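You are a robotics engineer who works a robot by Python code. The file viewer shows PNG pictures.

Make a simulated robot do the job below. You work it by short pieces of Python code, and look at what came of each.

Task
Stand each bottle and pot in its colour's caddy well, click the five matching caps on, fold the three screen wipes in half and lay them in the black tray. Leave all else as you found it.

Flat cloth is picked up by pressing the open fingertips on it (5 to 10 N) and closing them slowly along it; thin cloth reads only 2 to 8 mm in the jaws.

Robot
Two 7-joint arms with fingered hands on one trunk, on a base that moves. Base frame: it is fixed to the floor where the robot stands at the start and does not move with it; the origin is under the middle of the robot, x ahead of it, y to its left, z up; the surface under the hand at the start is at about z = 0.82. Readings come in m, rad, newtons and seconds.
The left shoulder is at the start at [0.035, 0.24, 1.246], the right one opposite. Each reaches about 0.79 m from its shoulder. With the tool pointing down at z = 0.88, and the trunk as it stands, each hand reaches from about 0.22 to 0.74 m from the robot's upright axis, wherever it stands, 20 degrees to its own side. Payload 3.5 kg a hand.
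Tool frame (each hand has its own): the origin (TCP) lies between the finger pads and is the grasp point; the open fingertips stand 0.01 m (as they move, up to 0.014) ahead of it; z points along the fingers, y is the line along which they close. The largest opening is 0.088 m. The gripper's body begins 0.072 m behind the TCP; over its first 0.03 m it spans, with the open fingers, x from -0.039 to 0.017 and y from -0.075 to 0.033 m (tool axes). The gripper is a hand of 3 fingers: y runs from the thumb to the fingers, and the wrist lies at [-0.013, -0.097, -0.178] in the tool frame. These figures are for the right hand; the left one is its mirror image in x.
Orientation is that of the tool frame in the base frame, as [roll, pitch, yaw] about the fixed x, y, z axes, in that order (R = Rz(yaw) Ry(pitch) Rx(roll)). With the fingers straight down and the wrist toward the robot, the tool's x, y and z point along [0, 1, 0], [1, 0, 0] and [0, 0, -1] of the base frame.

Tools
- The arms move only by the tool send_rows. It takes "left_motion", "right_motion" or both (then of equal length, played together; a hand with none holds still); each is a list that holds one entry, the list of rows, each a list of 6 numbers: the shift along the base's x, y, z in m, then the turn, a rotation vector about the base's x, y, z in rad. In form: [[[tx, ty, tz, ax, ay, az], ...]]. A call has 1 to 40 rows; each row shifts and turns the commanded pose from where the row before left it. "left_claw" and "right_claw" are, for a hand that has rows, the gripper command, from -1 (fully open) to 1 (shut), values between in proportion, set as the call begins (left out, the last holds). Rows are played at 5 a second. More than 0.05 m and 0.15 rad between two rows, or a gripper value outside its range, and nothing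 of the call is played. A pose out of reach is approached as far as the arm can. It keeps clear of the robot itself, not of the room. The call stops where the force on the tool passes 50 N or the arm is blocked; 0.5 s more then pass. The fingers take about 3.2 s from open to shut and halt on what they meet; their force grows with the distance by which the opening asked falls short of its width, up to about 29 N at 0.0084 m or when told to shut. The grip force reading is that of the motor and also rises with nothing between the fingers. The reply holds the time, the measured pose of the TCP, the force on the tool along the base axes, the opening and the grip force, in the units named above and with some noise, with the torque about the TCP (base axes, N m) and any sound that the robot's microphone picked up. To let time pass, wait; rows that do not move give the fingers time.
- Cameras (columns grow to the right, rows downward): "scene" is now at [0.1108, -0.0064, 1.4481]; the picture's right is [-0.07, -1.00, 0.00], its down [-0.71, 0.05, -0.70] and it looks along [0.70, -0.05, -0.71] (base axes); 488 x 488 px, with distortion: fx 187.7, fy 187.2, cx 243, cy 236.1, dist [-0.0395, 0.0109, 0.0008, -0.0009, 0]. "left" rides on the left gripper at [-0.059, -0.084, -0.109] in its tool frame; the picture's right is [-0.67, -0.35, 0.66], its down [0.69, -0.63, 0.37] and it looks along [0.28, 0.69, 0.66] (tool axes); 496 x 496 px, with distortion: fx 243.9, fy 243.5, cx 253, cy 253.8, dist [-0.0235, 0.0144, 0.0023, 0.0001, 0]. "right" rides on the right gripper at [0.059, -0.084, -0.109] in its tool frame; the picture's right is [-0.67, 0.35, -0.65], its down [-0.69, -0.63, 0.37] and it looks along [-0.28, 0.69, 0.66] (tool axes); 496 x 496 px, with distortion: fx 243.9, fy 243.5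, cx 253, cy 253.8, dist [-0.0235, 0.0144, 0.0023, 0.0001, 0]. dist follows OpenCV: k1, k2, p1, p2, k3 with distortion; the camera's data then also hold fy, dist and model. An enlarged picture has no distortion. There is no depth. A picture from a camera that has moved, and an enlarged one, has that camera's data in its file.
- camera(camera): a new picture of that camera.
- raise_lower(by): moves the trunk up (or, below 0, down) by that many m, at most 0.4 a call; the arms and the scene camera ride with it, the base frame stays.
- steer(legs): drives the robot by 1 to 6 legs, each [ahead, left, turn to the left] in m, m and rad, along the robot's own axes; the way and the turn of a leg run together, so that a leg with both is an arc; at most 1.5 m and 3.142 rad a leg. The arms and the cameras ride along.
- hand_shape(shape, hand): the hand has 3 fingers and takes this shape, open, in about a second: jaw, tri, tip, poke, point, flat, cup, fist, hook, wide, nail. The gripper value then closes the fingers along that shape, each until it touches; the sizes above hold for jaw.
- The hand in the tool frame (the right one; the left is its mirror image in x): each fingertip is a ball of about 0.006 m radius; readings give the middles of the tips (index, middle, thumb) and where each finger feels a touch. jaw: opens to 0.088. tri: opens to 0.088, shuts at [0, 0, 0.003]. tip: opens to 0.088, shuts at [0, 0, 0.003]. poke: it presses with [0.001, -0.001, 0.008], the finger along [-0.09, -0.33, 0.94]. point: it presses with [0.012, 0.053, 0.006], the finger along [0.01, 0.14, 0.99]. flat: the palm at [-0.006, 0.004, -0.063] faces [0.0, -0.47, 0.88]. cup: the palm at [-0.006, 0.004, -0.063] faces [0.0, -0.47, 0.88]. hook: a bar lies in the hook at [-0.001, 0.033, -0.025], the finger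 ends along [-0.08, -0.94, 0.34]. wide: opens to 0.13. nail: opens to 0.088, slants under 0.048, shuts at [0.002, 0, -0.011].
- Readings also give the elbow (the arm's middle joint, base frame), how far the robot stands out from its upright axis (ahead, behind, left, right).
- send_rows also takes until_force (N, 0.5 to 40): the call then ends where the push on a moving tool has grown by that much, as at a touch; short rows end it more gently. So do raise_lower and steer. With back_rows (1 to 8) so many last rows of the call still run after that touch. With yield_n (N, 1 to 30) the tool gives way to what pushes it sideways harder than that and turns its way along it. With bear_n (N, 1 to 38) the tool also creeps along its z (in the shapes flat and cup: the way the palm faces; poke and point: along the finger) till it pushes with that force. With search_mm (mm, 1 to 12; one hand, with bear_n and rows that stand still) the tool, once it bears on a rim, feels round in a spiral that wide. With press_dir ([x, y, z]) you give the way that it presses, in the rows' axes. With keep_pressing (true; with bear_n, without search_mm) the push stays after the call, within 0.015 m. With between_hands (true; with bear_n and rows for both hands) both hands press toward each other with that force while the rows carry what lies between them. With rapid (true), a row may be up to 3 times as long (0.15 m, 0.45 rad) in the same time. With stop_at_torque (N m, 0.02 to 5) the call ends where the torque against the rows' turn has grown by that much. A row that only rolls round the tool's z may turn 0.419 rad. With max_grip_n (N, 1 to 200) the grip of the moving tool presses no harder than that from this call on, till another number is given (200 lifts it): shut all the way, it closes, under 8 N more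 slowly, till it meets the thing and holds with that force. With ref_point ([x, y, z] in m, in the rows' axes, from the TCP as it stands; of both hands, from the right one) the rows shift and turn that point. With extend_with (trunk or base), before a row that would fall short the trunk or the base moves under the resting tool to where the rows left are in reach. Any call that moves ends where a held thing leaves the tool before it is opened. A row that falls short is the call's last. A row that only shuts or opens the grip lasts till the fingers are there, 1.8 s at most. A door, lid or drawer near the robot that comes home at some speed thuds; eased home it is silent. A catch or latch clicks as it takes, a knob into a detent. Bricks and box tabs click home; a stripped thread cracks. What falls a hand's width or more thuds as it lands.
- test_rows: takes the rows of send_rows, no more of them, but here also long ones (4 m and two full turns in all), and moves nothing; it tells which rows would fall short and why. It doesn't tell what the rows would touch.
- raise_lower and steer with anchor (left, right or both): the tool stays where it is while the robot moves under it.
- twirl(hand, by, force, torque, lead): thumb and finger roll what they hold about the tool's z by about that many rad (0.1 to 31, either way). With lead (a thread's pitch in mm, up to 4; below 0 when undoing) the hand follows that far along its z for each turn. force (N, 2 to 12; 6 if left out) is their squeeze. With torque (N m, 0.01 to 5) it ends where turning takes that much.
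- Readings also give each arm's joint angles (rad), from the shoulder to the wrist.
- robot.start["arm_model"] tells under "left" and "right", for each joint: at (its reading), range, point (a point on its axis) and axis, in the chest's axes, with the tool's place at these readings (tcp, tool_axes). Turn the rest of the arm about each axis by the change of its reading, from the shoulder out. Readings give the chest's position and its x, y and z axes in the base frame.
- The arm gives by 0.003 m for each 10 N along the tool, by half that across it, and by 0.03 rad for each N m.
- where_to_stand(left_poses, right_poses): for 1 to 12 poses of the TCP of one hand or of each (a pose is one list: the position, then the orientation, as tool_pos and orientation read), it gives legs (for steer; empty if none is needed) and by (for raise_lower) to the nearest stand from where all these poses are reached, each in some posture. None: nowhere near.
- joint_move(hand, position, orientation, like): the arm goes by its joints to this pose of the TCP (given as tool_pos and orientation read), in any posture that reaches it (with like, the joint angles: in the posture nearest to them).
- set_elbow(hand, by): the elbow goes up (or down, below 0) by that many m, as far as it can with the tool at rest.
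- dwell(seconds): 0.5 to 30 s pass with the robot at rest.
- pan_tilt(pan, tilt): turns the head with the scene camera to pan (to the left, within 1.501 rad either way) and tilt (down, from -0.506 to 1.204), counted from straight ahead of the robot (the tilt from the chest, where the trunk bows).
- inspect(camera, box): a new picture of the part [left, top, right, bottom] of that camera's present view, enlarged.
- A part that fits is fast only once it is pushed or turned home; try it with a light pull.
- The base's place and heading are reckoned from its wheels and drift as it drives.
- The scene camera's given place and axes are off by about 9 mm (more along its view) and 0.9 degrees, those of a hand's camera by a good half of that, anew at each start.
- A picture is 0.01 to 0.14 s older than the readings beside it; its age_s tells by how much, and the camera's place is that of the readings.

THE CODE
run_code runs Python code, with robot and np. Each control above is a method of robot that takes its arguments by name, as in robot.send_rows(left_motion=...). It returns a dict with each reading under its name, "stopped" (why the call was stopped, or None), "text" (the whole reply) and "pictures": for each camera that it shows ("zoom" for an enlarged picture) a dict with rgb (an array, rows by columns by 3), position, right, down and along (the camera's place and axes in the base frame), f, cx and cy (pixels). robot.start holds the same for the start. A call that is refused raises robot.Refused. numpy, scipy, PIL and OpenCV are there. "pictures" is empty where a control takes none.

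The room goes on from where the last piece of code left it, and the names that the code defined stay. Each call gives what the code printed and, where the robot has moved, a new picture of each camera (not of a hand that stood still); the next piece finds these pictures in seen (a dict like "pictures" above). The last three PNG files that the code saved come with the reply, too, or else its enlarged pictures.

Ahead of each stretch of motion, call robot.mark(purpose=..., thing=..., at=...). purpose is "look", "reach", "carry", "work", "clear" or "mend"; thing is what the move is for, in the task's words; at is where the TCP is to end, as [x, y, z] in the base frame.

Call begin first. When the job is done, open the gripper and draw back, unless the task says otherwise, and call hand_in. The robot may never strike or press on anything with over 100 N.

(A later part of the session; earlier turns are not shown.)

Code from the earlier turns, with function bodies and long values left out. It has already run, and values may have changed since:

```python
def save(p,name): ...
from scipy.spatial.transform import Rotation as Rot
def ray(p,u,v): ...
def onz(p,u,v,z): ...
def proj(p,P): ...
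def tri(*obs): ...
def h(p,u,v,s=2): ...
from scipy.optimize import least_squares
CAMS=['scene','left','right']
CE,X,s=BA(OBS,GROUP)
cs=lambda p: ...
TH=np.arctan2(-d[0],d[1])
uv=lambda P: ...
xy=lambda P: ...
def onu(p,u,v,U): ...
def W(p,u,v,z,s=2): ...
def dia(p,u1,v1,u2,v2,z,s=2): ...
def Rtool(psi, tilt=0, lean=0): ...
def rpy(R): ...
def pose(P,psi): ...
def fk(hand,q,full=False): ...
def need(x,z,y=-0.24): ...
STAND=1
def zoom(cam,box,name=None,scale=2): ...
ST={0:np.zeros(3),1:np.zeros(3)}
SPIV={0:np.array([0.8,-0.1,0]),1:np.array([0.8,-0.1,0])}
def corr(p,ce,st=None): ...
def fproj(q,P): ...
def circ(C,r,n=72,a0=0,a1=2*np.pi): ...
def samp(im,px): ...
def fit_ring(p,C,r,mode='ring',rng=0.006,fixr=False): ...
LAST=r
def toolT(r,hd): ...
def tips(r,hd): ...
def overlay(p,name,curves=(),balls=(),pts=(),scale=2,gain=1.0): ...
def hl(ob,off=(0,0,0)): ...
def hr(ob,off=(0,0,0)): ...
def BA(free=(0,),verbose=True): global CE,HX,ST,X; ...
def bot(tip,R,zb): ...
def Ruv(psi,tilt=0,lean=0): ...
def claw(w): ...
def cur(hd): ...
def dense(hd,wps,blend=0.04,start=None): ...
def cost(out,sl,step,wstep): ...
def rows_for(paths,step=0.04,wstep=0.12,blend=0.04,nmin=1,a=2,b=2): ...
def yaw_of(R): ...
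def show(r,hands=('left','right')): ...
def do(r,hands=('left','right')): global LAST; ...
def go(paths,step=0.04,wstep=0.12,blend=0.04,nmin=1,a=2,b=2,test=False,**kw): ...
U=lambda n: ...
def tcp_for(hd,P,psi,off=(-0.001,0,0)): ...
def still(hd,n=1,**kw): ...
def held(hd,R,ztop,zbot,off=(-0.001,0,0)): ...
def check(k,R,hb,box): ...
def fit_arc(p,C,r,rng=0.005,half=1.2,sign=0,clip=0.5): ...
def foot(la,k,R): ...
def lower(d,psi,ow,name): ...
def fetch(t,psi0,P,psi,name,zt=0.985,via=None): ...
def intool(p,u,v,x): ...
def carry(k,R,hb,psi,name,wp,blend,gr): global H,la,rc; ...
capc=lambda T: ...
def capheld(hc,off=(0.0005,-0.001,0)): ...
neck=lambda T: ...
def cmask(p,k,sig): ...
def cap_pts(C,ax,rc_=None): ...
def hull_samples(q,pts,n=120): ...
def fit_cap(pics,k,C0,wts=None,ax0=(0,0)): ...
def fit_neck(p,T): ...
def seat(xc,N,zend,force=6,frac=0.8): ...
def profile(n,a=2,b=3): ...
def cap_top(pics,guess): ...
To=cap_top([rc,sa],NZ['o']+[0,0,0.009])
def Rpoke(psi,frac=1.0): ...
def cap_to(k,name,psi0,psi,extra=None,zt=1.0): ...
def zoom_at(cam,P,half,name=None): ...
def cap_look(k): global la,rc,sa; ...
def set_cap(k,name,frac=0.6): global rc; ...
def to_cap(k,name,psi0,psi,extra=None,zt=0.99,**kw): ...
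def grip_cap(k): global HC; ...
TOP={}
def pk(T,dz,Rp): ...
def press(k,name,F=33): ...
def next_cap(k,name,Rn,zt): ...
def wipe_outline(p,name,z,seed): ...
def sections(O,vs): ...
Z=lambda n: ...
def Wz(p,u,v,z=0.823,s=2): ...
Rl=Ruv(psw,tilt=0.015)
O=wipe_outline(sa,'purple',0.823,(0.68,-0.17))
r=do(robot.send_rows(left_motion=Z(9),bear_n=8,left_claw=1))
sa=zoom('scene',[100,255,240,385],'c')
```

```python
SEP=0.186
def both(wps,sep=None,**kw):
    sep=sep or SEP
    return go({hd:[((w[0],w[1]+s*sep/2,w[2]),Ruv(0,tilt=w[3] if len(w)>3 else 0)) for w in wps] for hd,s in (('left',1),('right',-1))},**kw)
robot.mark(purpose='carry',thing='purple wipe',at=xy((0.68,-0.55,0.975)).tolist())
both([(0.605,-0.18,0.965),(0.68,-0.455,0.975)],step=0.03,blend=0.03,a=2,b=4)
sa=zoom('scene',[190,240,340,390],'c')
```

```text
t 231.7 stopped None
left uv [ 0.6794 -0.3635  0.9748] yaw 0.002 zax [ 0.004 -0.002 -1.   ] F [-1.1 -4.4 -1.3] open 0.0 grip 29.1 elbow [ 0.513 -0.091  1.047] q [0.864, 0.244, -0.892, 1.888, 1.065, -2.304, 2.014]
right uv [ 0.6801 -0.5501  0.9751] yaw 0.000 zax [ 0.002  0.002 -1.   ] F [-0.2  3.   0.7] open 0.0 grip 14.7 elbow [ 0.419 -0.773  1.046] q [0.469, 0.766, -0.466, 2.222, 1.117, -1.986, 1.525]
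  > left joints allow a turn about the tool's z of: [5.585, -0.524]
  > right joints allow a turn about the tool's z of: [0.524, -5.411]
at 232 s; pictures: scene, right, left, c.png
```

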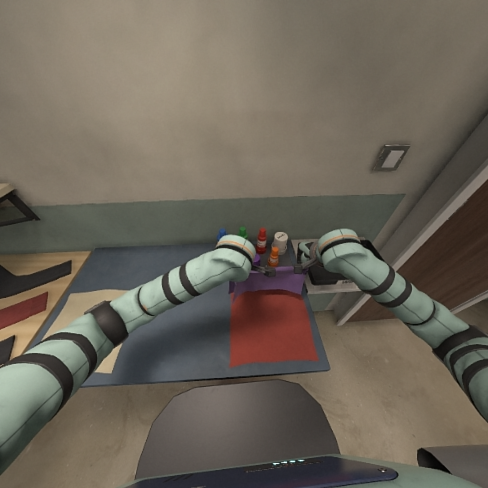

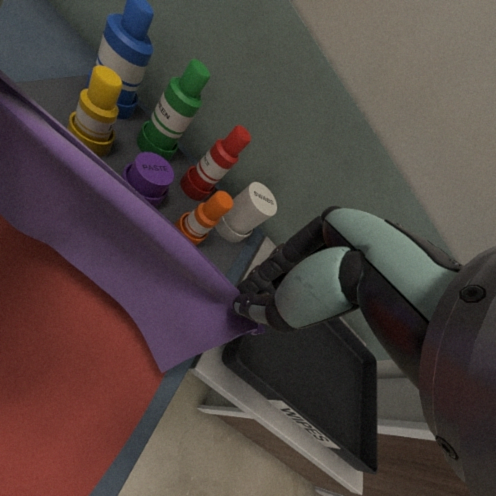

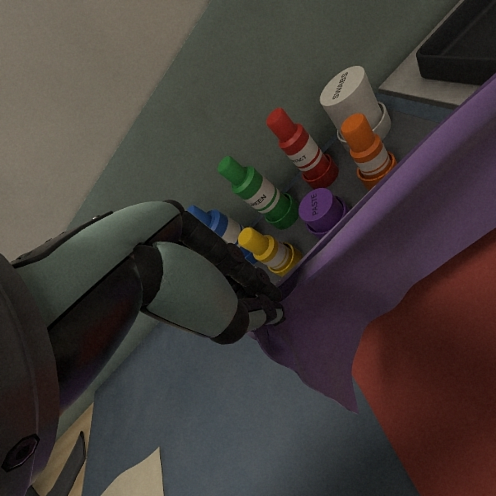

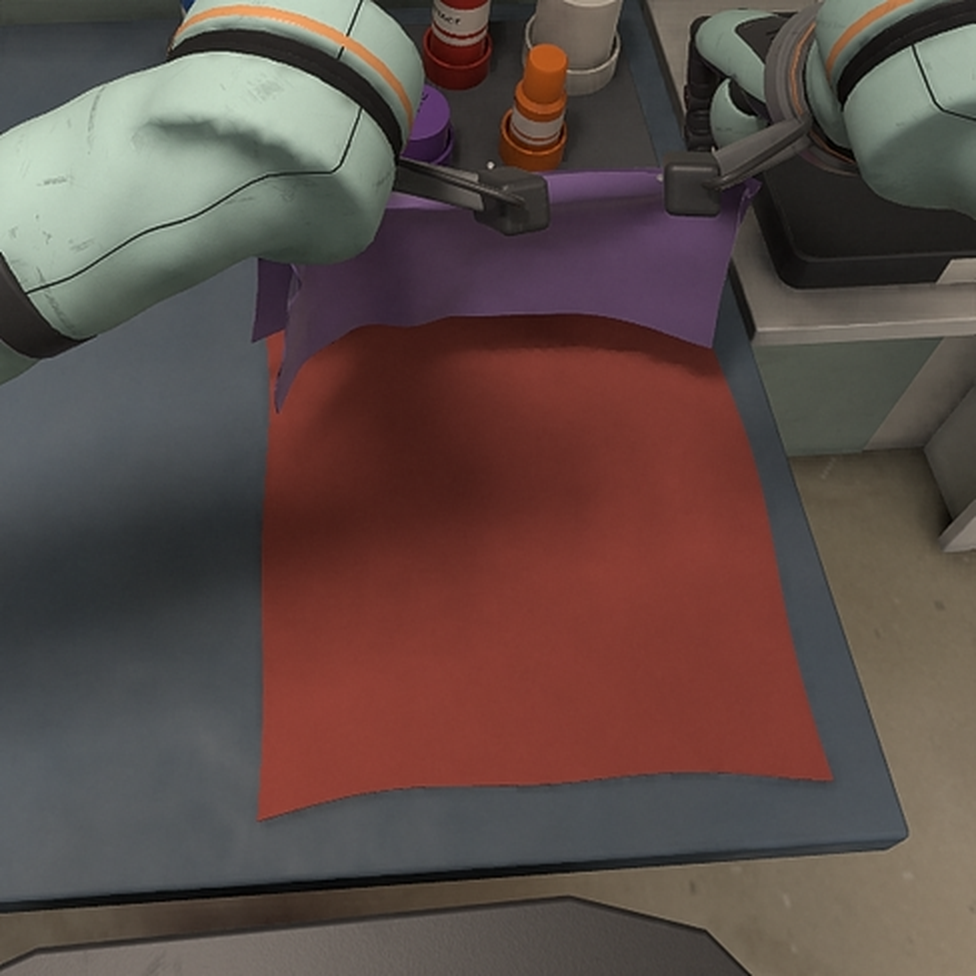

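```python
Sx={k:dict(v,cam=k,stand=STAND) for k,v in seen.items()}
for a,b in [(h(cs(sa),277,413),(cs(Sx['left']),356,411)),(h(cs(sa),713,348),(cs(Sx['right']),163,373))]:
    P,e=tri(a,b); print(uv(P),e)
for n in ('tray_fl','tray_fr','tray_nr'): print(n,U(n))
print(uv(np.array(LAST['robot x, y, heading'])),uv(np.array(LAST['chest position'])),np.arctan2(LAST['chest axes'][0][1],LAST['chest axes'][0][0])-TH)
# reach check from a stand 0.335 further right: shift the targets left by as much
D=0.335
for pts in ([(0.86,-0.79+D,0.955),(0.75,-0.79+D,0.84)],):
    go({hd:[((w[0],w[1]+s*SEP/2,w[2]),0) for w in pts] for hd,s in (('left',1),('right',-1))},test=True)
go({'left':[((0.62,-0.363+D,0.95),0),((0.594,-0.363+D,0.83),0)],'right':[((0.62,-0.553+D,0.95),0),((0.589,-0.553+D,0.83),0)]},test=True);
```

```text
[ 0.6209 -0.3403  0.8749] [0.0007, 0.0007]
[ 0.6402 -0.5636  0.8721] [0.0001, 0.0001]
tray_fl [ 0.884  -0.6411  0.8544]
tray_fr [ 0.8815 -0.9436  0.8542]
tray_nr [ 0.6963 -0.9408  0.8539]
[ 0.2379 -0.3464  0.163 ] [ 0.233  -0.3482  1.2392] 0.005691513234707957
10 rows; every row is in reach
left fingertips at the last pose, as now bent (base frame): [[0.798, -0.24, 0.838], [0.795, -0.226, 0.838], [0.788, -0.237, 0.838]]
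right fingertips at the last pose, as now bent (base frame): [[0.832, -0.416, 0.836], [0.831, -0.428, 0.837], [0.822, -0.42, 0.838]]
14 rows; every row is in reach
left fingertips at the last pose, as now bent (base frame): [[0.59, 0.065, 0.828], [0.587, 0.079, 0.828], [0.58, 0.068, 0.828]]
right fingertips at the last pose, as now bent (base frame): [[0.62, -0.116, 0.826], [0.619, -0.128, 0.827], [0.61, -0.12, 0.828]]
at 232 s; pictures: scene
```

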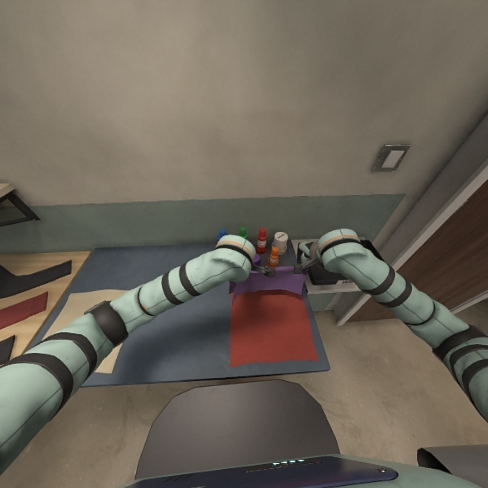

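```python
robot.mark(purpose='carry',thing='purple wipe',at=xy((0.675,-0.885,0.975)).tolist())
r=do(robot.steer(legs=[[-0.006,-0.335,0.0]])); print(uv(np.array(r['robot x, y, heading'])),uv(np.array(r['chest position'])))
STAND=2; ST[2]=np.zeros(3); SPIV[2]=xy((0.8,-0.65,0))
s6=zoom('scene',[100,205,215,320],'a'); s7=zoom('scene',[200,215,360,375],'b')
S3={k:dict(v,cam=k,stand=2) for k,v in seen.items()}
```

```text
t 234.8 stopped None
left uv [ 0.678  -0.6864  0.9748] yaw 0.004 zax [ 0.006 -0.002 -1.   ] F [-0.9 -4.5  0.6] open 0.0 grip 28.6 elbow [ 0.511 -0.414  1.047] q [0.864, 0.246, -0.892, 1.888, 1.063, -2.302, 2.012]
right uv [ 0.679  -0.8732  0.9751] yaw 0.004 zax [ 0.002  0.002 -1.   ] F [0.4 2.9 0.2] open 0.0 grip 14.5 elbow [ 0.419 -1.096  1.046] q [0.469, 0.766, -0.466, 2.224, 1.117, -1.988, 1.527]
[ 0.2431 -0.6709  0.171 ] [ 0.2315 -0.6727  1.2392]
at 235 s; pictures: scene, right, left, a.png, b.png
```

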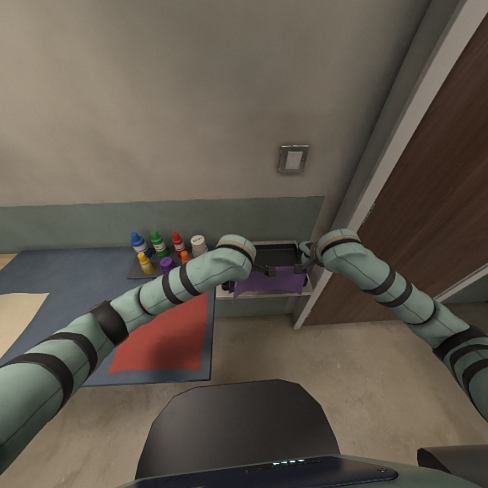

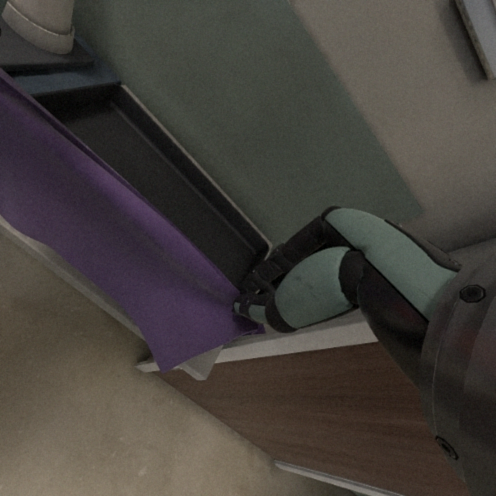

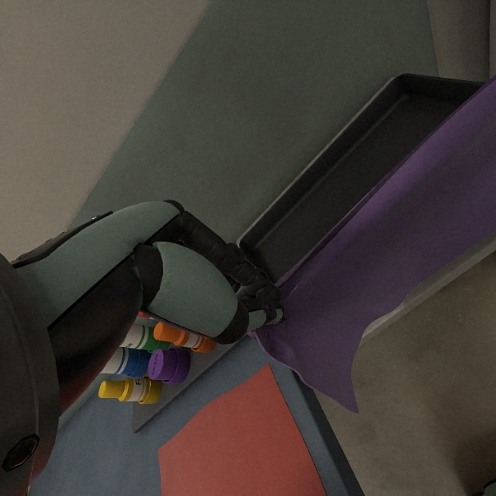

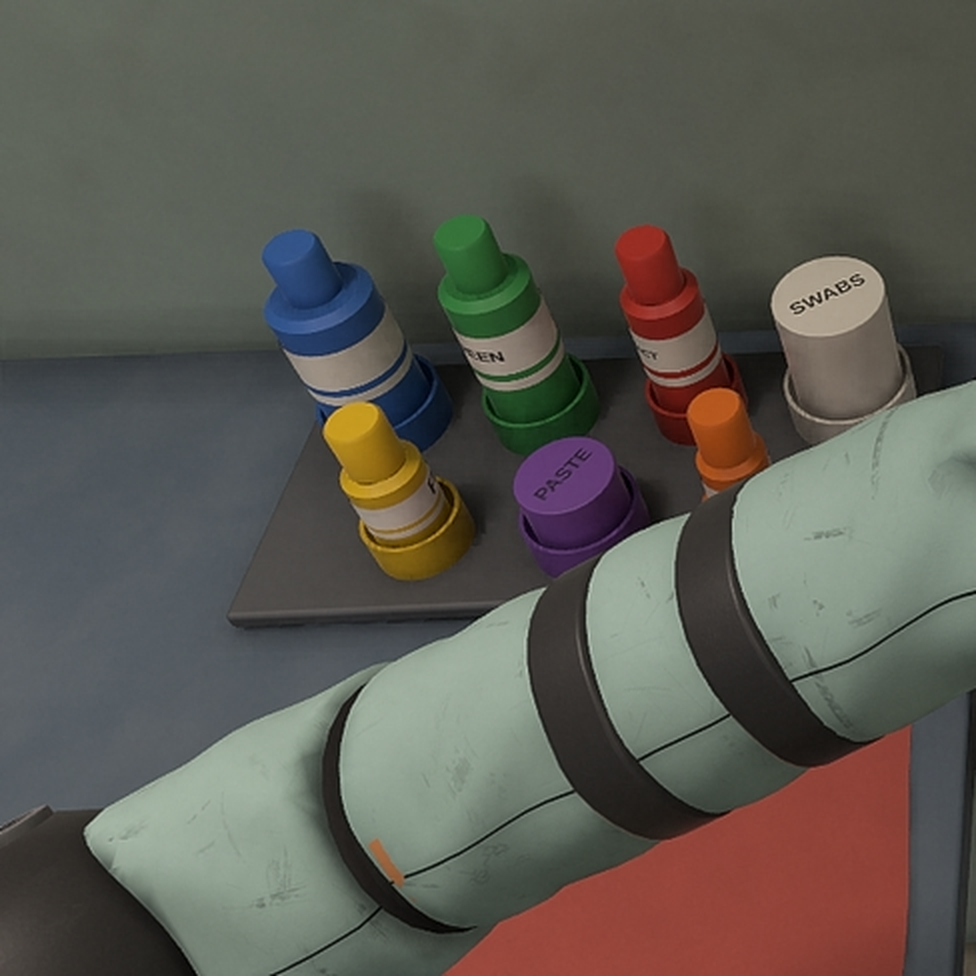

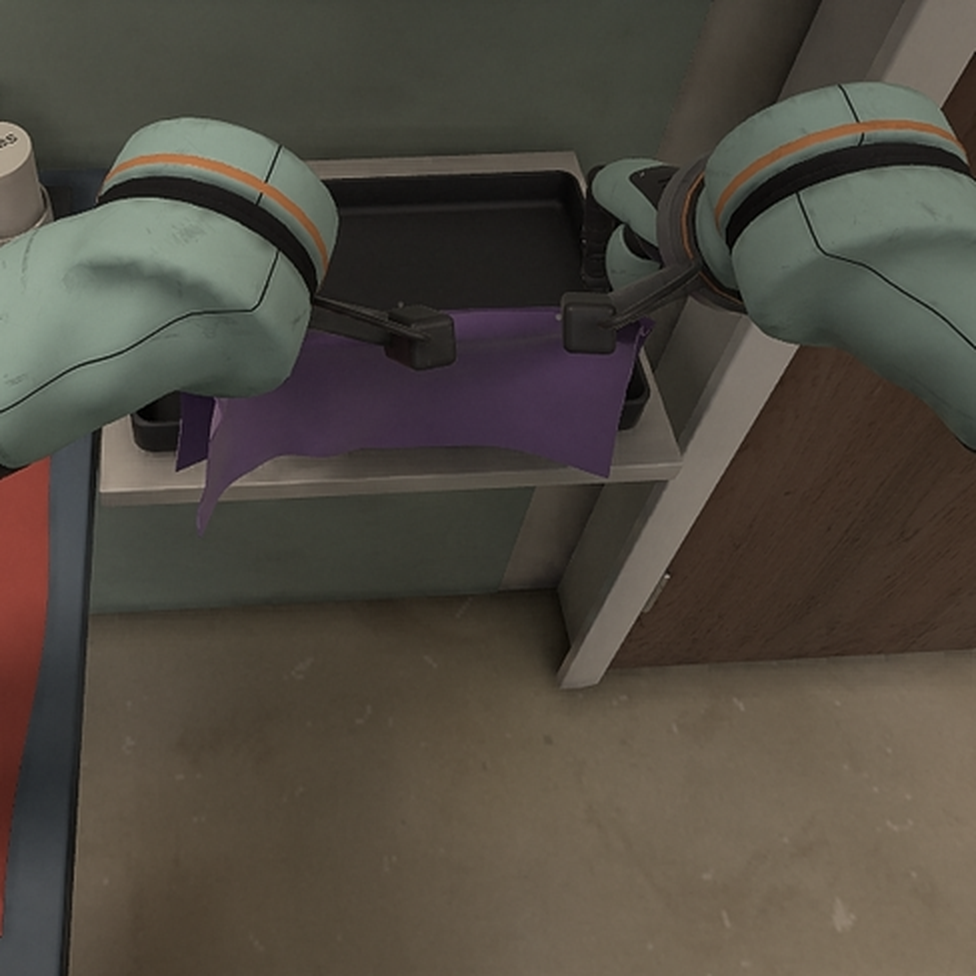

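```python
def locate(st,obs):
    def f(x):
        S=dict(ST); S[st]=x
        return np.concatenate([(fproj(corr(p,CE,S),P)[0]-[u,v]) for (p,u,v),P in obs])
    s=least_squares(f,ST[st],x_scale=0.01,loss='soft_l1'); ST[st]=s.x; print('stand',st,s.x,uv(np.r_[s.x[:2],0]),np.round(s.fun,1))
TOP['o']=To
CT={k:TOP[k]-[0,0,0.001] for k in TOP}
locate(2,[(h(s6,289,249),CT['b']),(h(s6,461,234),CT['g']),(h(s6,642,245),CT['r']),(h(s6,354,424),CT['y']),(h(s6,715,408),CT['o']),((S3['left'],270,364),X['rw_fr']),((S3['left'],158,448),X['rw_fl']),((S3['scene'],199,369),X['rw_nr']),((S3['scene'],108,374),X['rw_nl']),((S3['scene'],48,293),X['bw_fr'])])
def Tst():
    s=ST[STAND]; return Rot.from_euler('z',s[2]).as_matrix(),SPIV[STAND],np.array([s[0],s[1],0])
def toolT(r,hd):
    Rz,pv,t=Tst(); return Rz@(np.array(r[hd+'_tool_pos'])-pv)+pv+t,Rz@Rot.from_euler('xyz',r[hd+'_orientation']).as_matrix()
_rows_for=rows_for if 'rows_for0' not in globals() else rows_for0
rows_for0=_rows_for
def rows_for(*a,**k):
    res=rows_for0(*a,**k); Rz=Tst()[0]
    return {n:[np.c_[np.array(v[0])[:,:3]@Rz,np.array(v[0])[:,3:]@Rz].tolist()] for n,v in res.items()}
show(LAST)
print('frame foot',Wz(s7,560,688,0),Wz(s7,598,686,0),'wall foot',Wz(s7,557,588,0),Wz(s7,100,612,0),'door',Wz(s7,900,652,0))
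print('tray shelf',Wz(s7,100,492,0.822),Wz(s7,681,462,0.822),Wz(s7,574,153,0.822))
print('rim',[Wz(s7,u,v,0.854) for u,v in [(340,178),(560,170),(580,178),(648,388),(640,400),(133,415),(150,425)]])
print('floor far',[Wz(s7,u,v,0.826) for u,v in [(345,212),(550,205)]])
print(tri(h(cs(s7),176,471),h(cs(s7),176,471)) if 0 else '', 'far-left corner ray',[Wz(s7,176,471,z) for z in (0.87,0.88,0.89)])
```

```text
stand 2 [ 0.0383 -0.0189  0.1646] [ 0.0347 -0.0248  0.    ] [   0.6  -18.6   -6.9   -8.4  -12.2    0.8  -17.8  -16.2  -27.7    7.6  231.  -163.9  125.3 -121.6   91.7    0.8   92.5  -15.3   89.6  -20.5]
t 234.8 stopped None
left uv [ 0.7203 -0.7307  0.9748] yaw 0.169 zax [ 0.006 -0.001 -1.   ] F [-0.9 -4.5  0.6] open 0.0 grip 28.6 elbow [ 0.511 -0.414  1.047] q [0.864, 0.246, -0.892, 1.888, 1.063, -2.302, 2.012]
right uv [ 0.752  -0.9148  0.9751] yaw 0.169 zax [ 0.001  0.002 -1.   ] F [0.4 2.9 0.2] open 0.0 grip 14.5 elbow [ 0.419 -1.096  1.046] q [0.469, 0.766, -0.466, 2.224, 1.117, -1.988, 1.527]
frame foot [ 0.917  -1.0921  0.    ] [ 0.9238 -1.1383  0.    ] wall foot [ 1.04   -1.0998  0.    ] [ 0.9532 -0.5184  0.    ] door [ 1.0002 -1.5163  0.    ]
tray shelf [ 0.705  -0.6516  0.822 ] [ 0.7574 -0.9939  0.822 ] [ 1.0123 -0.9569  0.822 ]
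rim [array([ 0.9393, -0.78  ,  0.854 ]), array([ 0.9622, -0.9356,  0.854 ]), array([ 0.9557, -0.949 ,  0.854 ]), array([ 0.7862, -0.971 ,  0.854 ]), array([ 0.7774, -0.9651,  0.854 ]), array([ 0.7385, -0.6678,  0.854 ]), array([ 0.733 , -0.6788,  0.854 ])]
floor far [array([ 0.9324, -0.7854,  0.826 ]), array([ 0.9535, -0.9329,  0.826 ])]
 far-left corner ray [array([ 0.6973, -0.7003,  0.87  ]), array([ 0.692 , -0.7016,  0.88  ]), array([ 0.6868, -0.7029,  0.89  ])]
at 235 s; pictures: none, as the robot has not moved
```

```python
def pic(c): return dict(robot.camera(camera=c)['pictures'][c],cam=c,stand=STAND)
S3={c:pic(c) for c in CAMS}; ST[2]=np.zeros(3)
locate(2,[(h(s6,289,249),CT['b']),(h(s6,461,234),CT['g']),(h(s6,642,245),CT['r']),(h(s6,354,424),CT['y']),(h(s6,715,408),CT['o']),((S3['left'],270,364),X['rw_fr']),((S3['left'],158,448),X['rw_fl']),((S3['scene'],199,369),X['rw_nr']),((S3['scene'],108,374),X['rw_nl']),((S3['scene'],48,293),X['bw_fr'])])
show(LAST)
print('frame foot',Wz(s7,560,688,0),Wz(s7,598,686,0),'wall foot',Wz(s7,557,588,0),Wz(s7,100,612,0),'door',Wz(s7,900,652,0))
print('tray shelf',Wz(s7,100,492,0.822),Wz(s7,681,462,0.822),Wz(s7,574,153,0.822))
print('rim',[Wz(s7,u,v,0.854) for u,v in [(340,178),(560,170),(580,178),(648,388),(640,400),(133,415),(150,425)]])
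print('floor far',[Wz(s7,u,v,0.826) for u,v in [(345,212),(550,205)]])
print('far-left corner ray',[Wz(s7,176,471,z) for z in (0.87,0.88,0.89)])
```

```text
stand 2 [ 0.001  -0.0056  0.0009] [ 0.0001 -0.0057  0.    ] [ 0.2 -0.9  0.1 -0.2 -0.2 -0.6 -0.9 -0.7  0.7  0.5 -0.7 -0.5  0.8  1.7  1.1  2.  -1.7  1.8  0.8  0.5]
t 234.8 stopped None
left uv [ 0.6781 -0.6921  0.9748] yaw 0.005 zax [ 0.006 -0.002 -1.   ] F [-0.9 -4.5  0.6] open 0.0 grip 28.6 elbow [ 0.511 -0.414  1.047] q [0.864, 0.246, -0.892, 1.888, 1.063, -2.302, 2.012]
right uv [ 0.6793 -0.879   0.9751] yaw 0.005 zax [ 0.002  0.002 -1.   ] F [0.4 2.9 0.2] open 0.0 grip 14.5 elbow [ 0.419 -1.096  1.046] q [0.469, 0.766, -0.466, 2.224, 1.117, -1.988, 1.527]
frame foot [ 0.8132 -1.0807  0.    ] [ 0.8124 -1.1274  0.    ] wall foot [ 0.9334 -1.1084  0.    ] [ 0.9424 -0.5206  0.    ] door [ 0.8262 -1.5129  0.    ]
tray shelf [ 0.6759 -0.6116  0.822 ] [ 0.6718 -0.9579  0.822 ] [ 0.9293 -0.9629  0.822 ]
rim [array([ 0.8861, -0.7765,  0.854 ]), array([ 0.8834, -0.9338,  0.854 ]), array([ 0.8748, -0.9459,  0.854 ]), array([ 0.7039, -0.94  ,  0.854 ]), array([ 0.6962, -0.9327,  0.854 ]), array([ 0.7063, -0.633 ,  0.854 ]), array([ 0.6991, -0.643 ,  0.854 ])]
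floor far [array([ 0.8784, -0.7806,  0.826 ]), array([ 0.8751, -0.9297,  0.826 ])]
far-left corner ray [array([ 0.6603, -0.6584,  0.87  ]), array([ 0.6549, -0.6588,  0.88  ]), array([ 0.6495, -0.6592,  0.89  ])]
at 236 s; pictures: none, as the robot has not moved
```

```python
VT=-0.789; SEP=0.185
robot.mark(purpose='carry',thing='purple wipe',at=xy((0.84,VT-SEP/2,0.85)).tolist())
both([(0.674,VT,0.935),(0.73,VT,0.905),(0.80,VT,0.88),(0.842,VT,0.852)],step=0.02,blend=0.025,a=1,b=2)
s7=zoom('scene',[205,215,325,335],'a')
```

```text
t 238.7 stopped None
left uv [ 0.8421 -0.6964  0.8524] yaw -0.002 zax [ 0.002 -0.    -1.   ] F [-1.9 -2.5 -0.5] open 0.0 grip 29.0 elbow [ 0.544 -0.479  1.097] q [1.11, 0.096, -1.052, 0.834, 0.735, -1.203, 1.41]
right uv [ 0.8415 -0.8807  0.8515] yaw 0.003 zax [-0.001 -0.    -1.   ] F [ 0.3  1.6 -1.2] open 0.0 grip 14.6 elbow [ 0.488 -1.021  1.047] q [0.716, 0.538, -0.621, 1.295, 0.763, -1.232, 0.997]
  > left joints allow a turn about the tool's z of: [0.873, -0.524]
  > right joints allow a turn about the tool's z of: [1.396, -1.222]
at 239 s; pictures: scene, right, left, a.png
```

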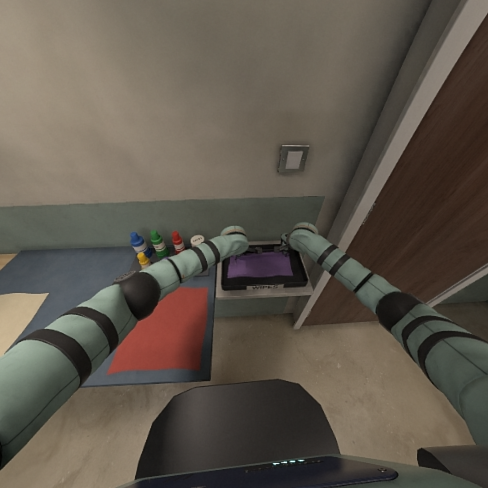

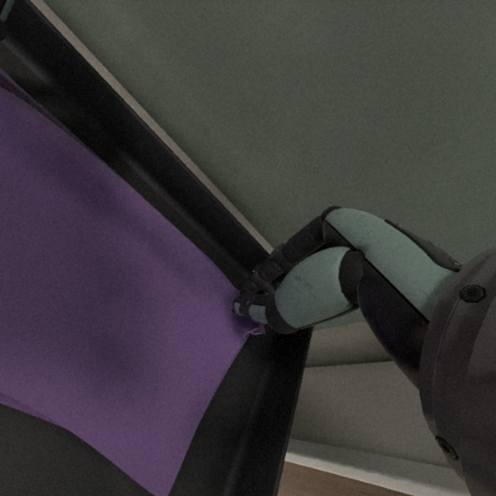

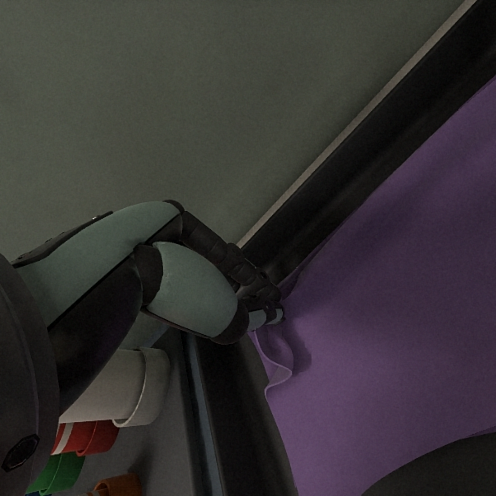

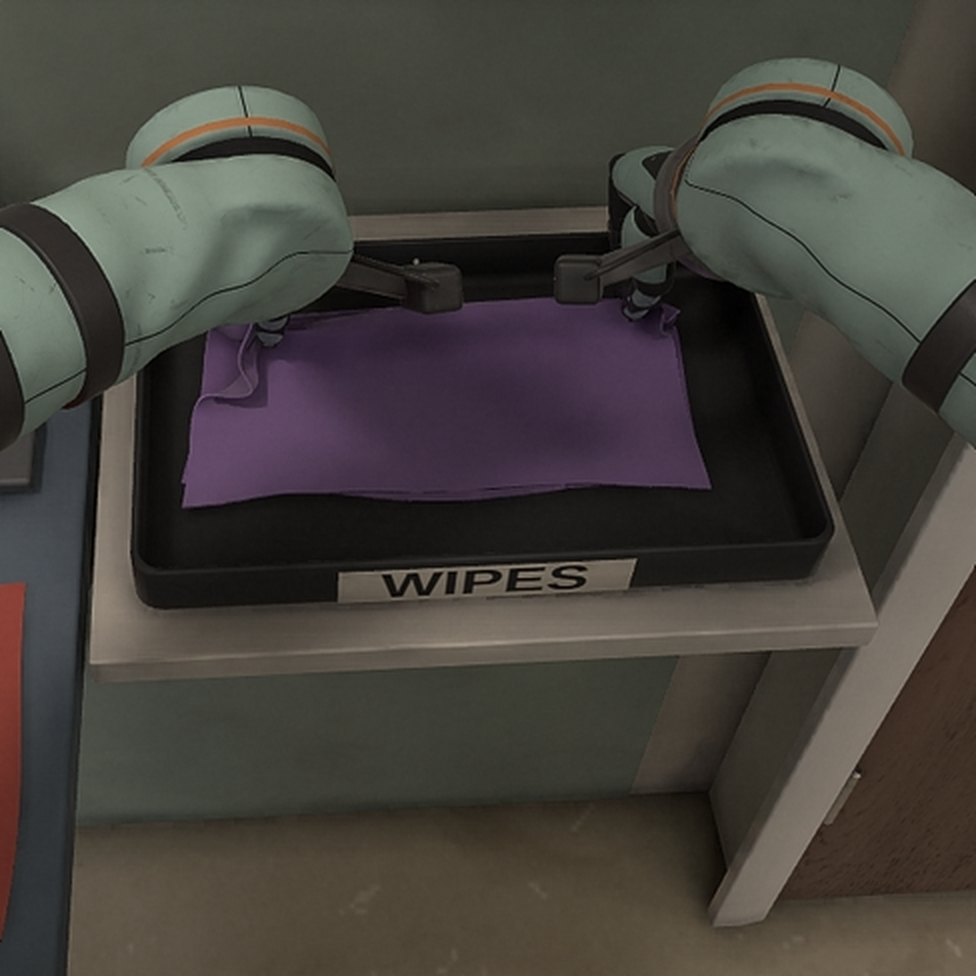

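```python
print([Wz(s7,u,v,0.828) for u,v in [(182,507),(450,500),(711,489)]])
robot.mark(purpose='clear',thing='purple wipe',at=xy((0.84,VT-SEP/2,0.90)).tolist())
r=do(robot.send_rows(left_motion=Z(1),right_motion=Z(1),left_claw=claw(0.022),right_claw=claw(0.022)))
s7=zoom('scene',[215,230,315,300],'a'); la=zoom('left',[190,200,390,420],'b'); ra=zoom('right',[130,200,330,420],'c')
```

```text
[array([ 0.7478, -0.652 ,  0.828 ]), array([ 0.7432, -0.7771,  0.828 ]), array([ 0.7409, -0.9005,  0.828 ])]
t 240.3 stopped None
left uv [ 0.8415 -0.6952  0.8524] yaw -0.002 zax [ 0.004 -0.    -1.   ] F [-2.4 -0.7  0. ] open 0.0213 grip 0.0 elbow [ 0.543 -0.477  1.096] q [1.107, 0.101, -1.051, 0.845, 0.735, -1.206, 1.414]
right uv [ 0.8417 -0.8796  0.8527] yaw 0.003 zax [ 0.002  0.    -1.   ] F [-0.6 -0.5  0.8] open 0.0205 grip 0.0 elbow [ 0.488 -1.021  1.047] q [0.717, 0.536, -0.62, 1.297, 0.763, -1.236, 1.0]
  > left_mean force: [-1.74, -1.69, -0.24]
  > right_mean force: [0.22, 0.37, -1.06]
  > left joints allow a turn about the tool's z of: [1.047, -0.524]
  > right joints allow a turn about the tool's z of: [1.396, -1.222]
at 240 s; pictures: scene, right, left, a.png, b.png, c.png
```

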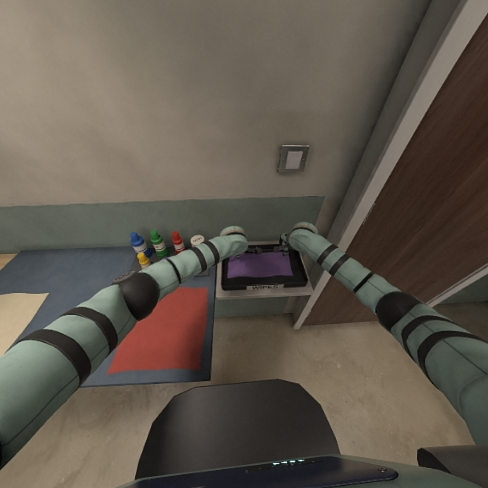

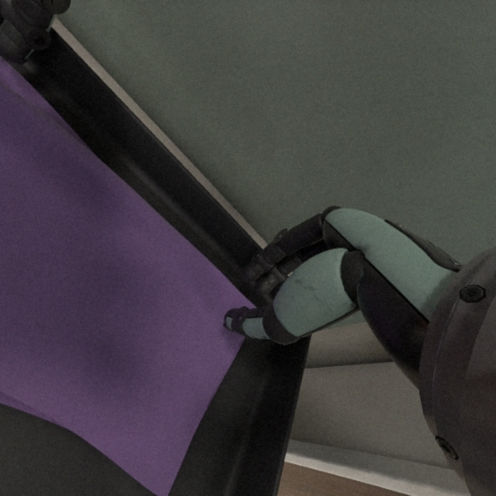

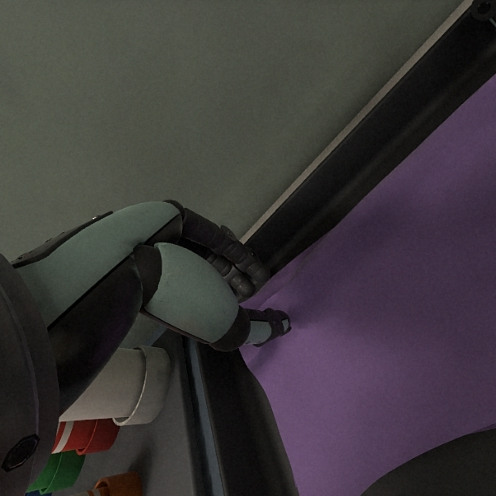

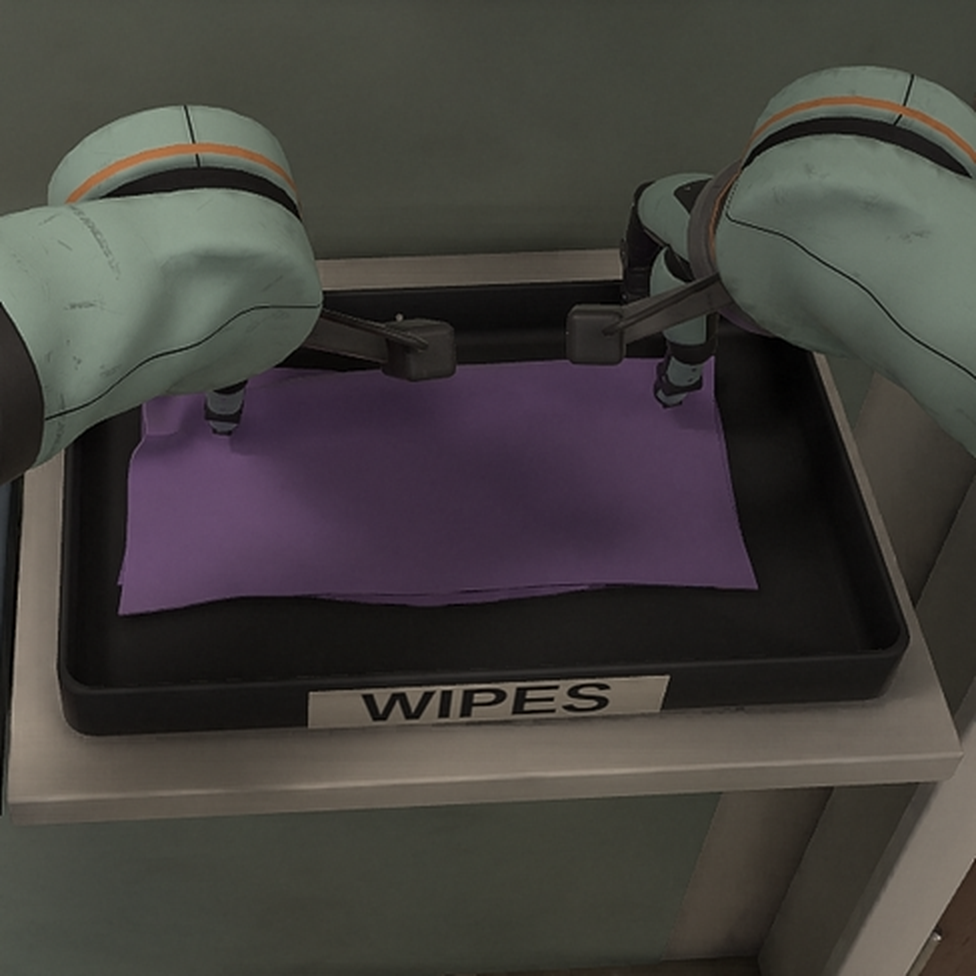

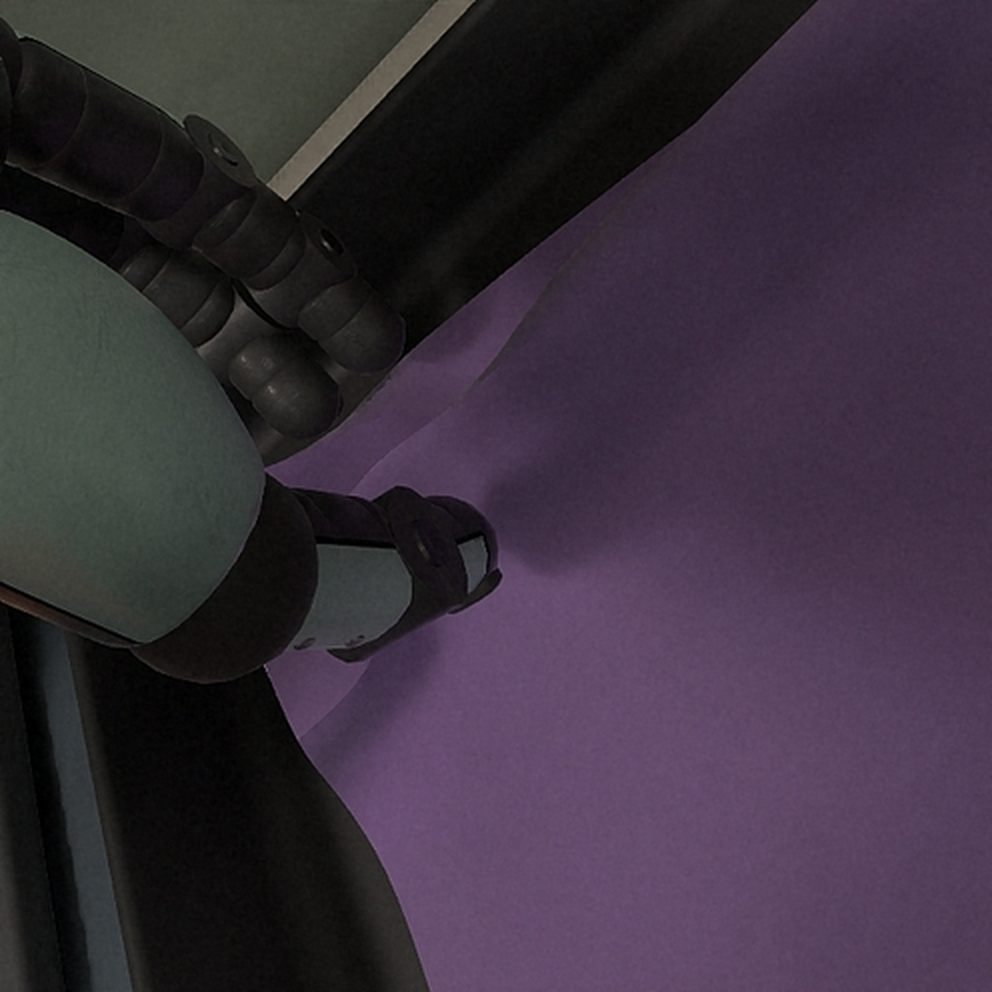

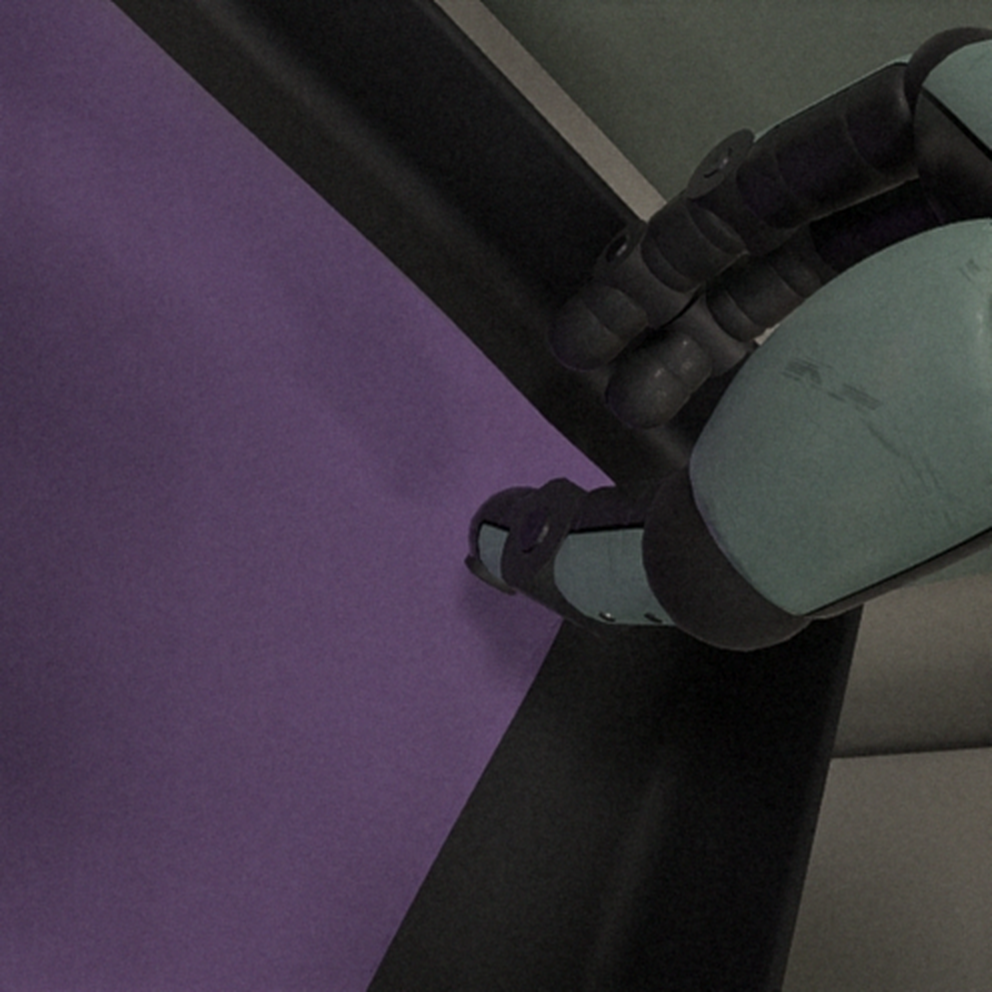

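```python
print(cur('left'),cur('right'),SEP,STAND,ST)
p=pic('scene')
from PIL import Image
Image.fromarray(p['rgb']).resize((976,976),Image.LANCZOS).save('s.png')
```

```text
(array([ 0.9427, -0.5502,  0.8524]), array([[-0.1594,  0.9872,  0.0035],
       [ 0.9872,  0.1594,  0.0006],
       [ 0.    ,  0.0036, -1.    ]])) (array([ 0.9727, -0.7322,  0.8527]), array([[-0.1644,  0.9864,  0.0016],
       [ 0.9864,  0.1644,  0.0003],
       [ 0.    ,  0.0016, -1.    ]])) 0.185 2 {0: array([-0.0038,  0.0018, -0.0033]), 1: array([0., 0., 0.]), 2: array([ 0.001 , -0.0056,  0.0009])}
at 240 s; pictures: s.png
```

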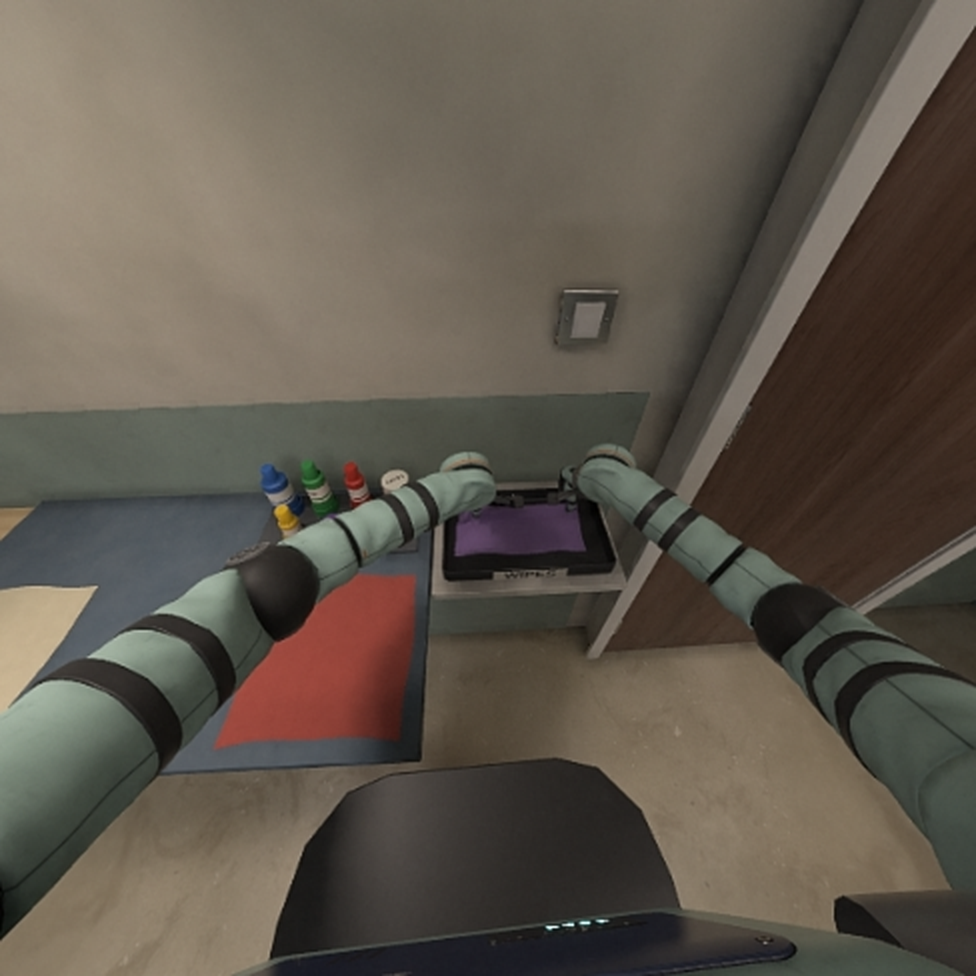

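```python
robot.mark(purpose='clear',thing='purple wipe',at=list(xy((0.82,-0.695,0.91))))
r=both([(0.8425,-0.7875,0.875),(0.83,-0.7875,0.915)],step=0.02,blend=0.015,a=2,b=1)
zoom('scene',[200,215,330,305],'a.png')
```

```text
t 241.8 stopped None
left uv [ 0.8301 -0.6947  0.9147] yaw -0.002 zax [-0.006  0.002 -1.   ] F [-0.8 -0.5  0.7] open 0.0213 grip 0.0 elbow [ 0.554 -0.45   1.109] q [1.126, 0.197, -0.99, 1.108, 0.859, -1.475, 1.503]
right uv [ 0.8306 -0.8797  0.9156] yaw -0.006 zax [ 0.002 -0.    -1.   ] F [-0.1  0.1 -0.6] open 0.0205 grip 0.0 elbow [ 0.488 -1.036  1.059] q [0.726, 0.593, -0.552, 1.497, 0.883, -1.48, 1.1]
  > left joints allow a turn about the tool's z of: [1.396, -0.698]
  > right joints allow a turn about the tool's z of: [1.745, -1.571]
at 242 s; pictures: scene, right, left, a.png.png
```

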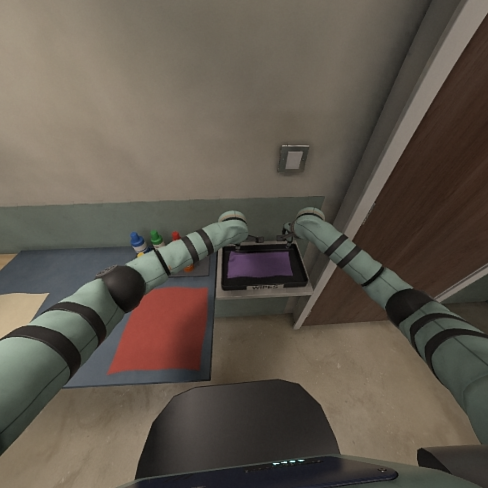

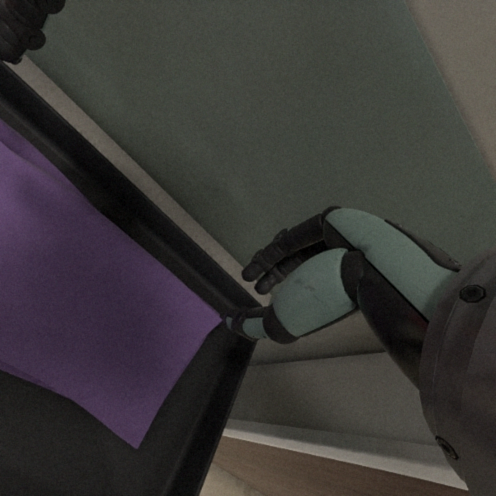

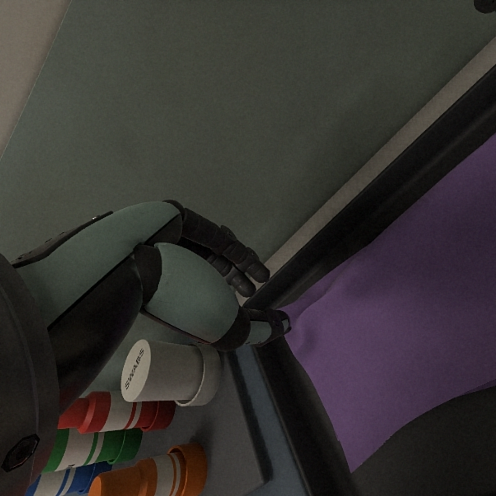

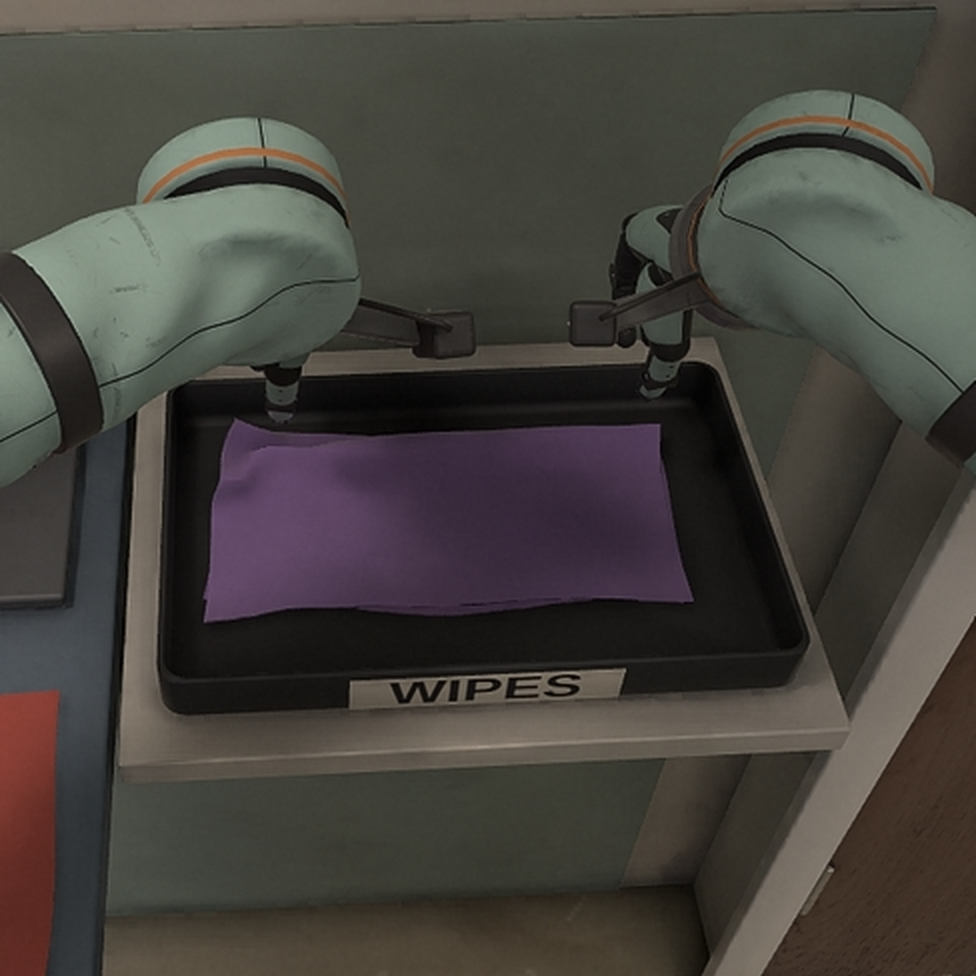

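```python
p=zoom('scene',[95,265,235,395],'a')
O=wipe_outline(p,'red',0.824,(0.56,-0.50))
sections(O,[-0.36,-0.39,-0.42,-0.46,-0.50,-0.53,-0.555])
for k in X:
    if k.startswith('rw') or k.startswith('bw'): print(k,np.round(uv(X[k]),4))
```

```text
v -0.36 near 0.4740 far 0.6990 mid 0.5865 len 0.2249
v -0.39 near 0.4760 far 0.7198 mid 0.5979 len 0.2438
v -0.42 near 0.4746 far 0.7227 mid 0.5987 len 0.2481
v -0.46 near 0.4730 far 0.7247 mid 0.5989 len 0.2517
v -0.5 near 0.4733 far 0.7196 mid 0.5964 len 0.2464
v -0.53 near 0.4710 far 0.7152 mid 0.5931 len 0.2443
v -0.555 near 0.4673 far 0.7148 mid 0.5910 len 0.2475
sides -0.33239216724854564 -0.5838422755936342
bw_fr [ 0.7249 -0.0091  0.8223]
rw_fl [ 0.7194 -0.3331  0.8215]
bwell [ 0.8747 -0.3148  0.8551]
bw_nl [0.4716 0.2426 0.8222]
bw_nr [ 0.4729 -0.0067  0.822 ]
rw_nl [ 0.4654 -0.3255  0.8219]
rw_nr [ 0.4618 -0.5756  0.8221]
bw_fl [0.7237 0.2411 0.8218]
rwell [ 0.8725 -0.4666  0.8553]
rw_fr [ 0.7146 -0.5814  0.822 ]
at 242 s; pictures: a.png
```

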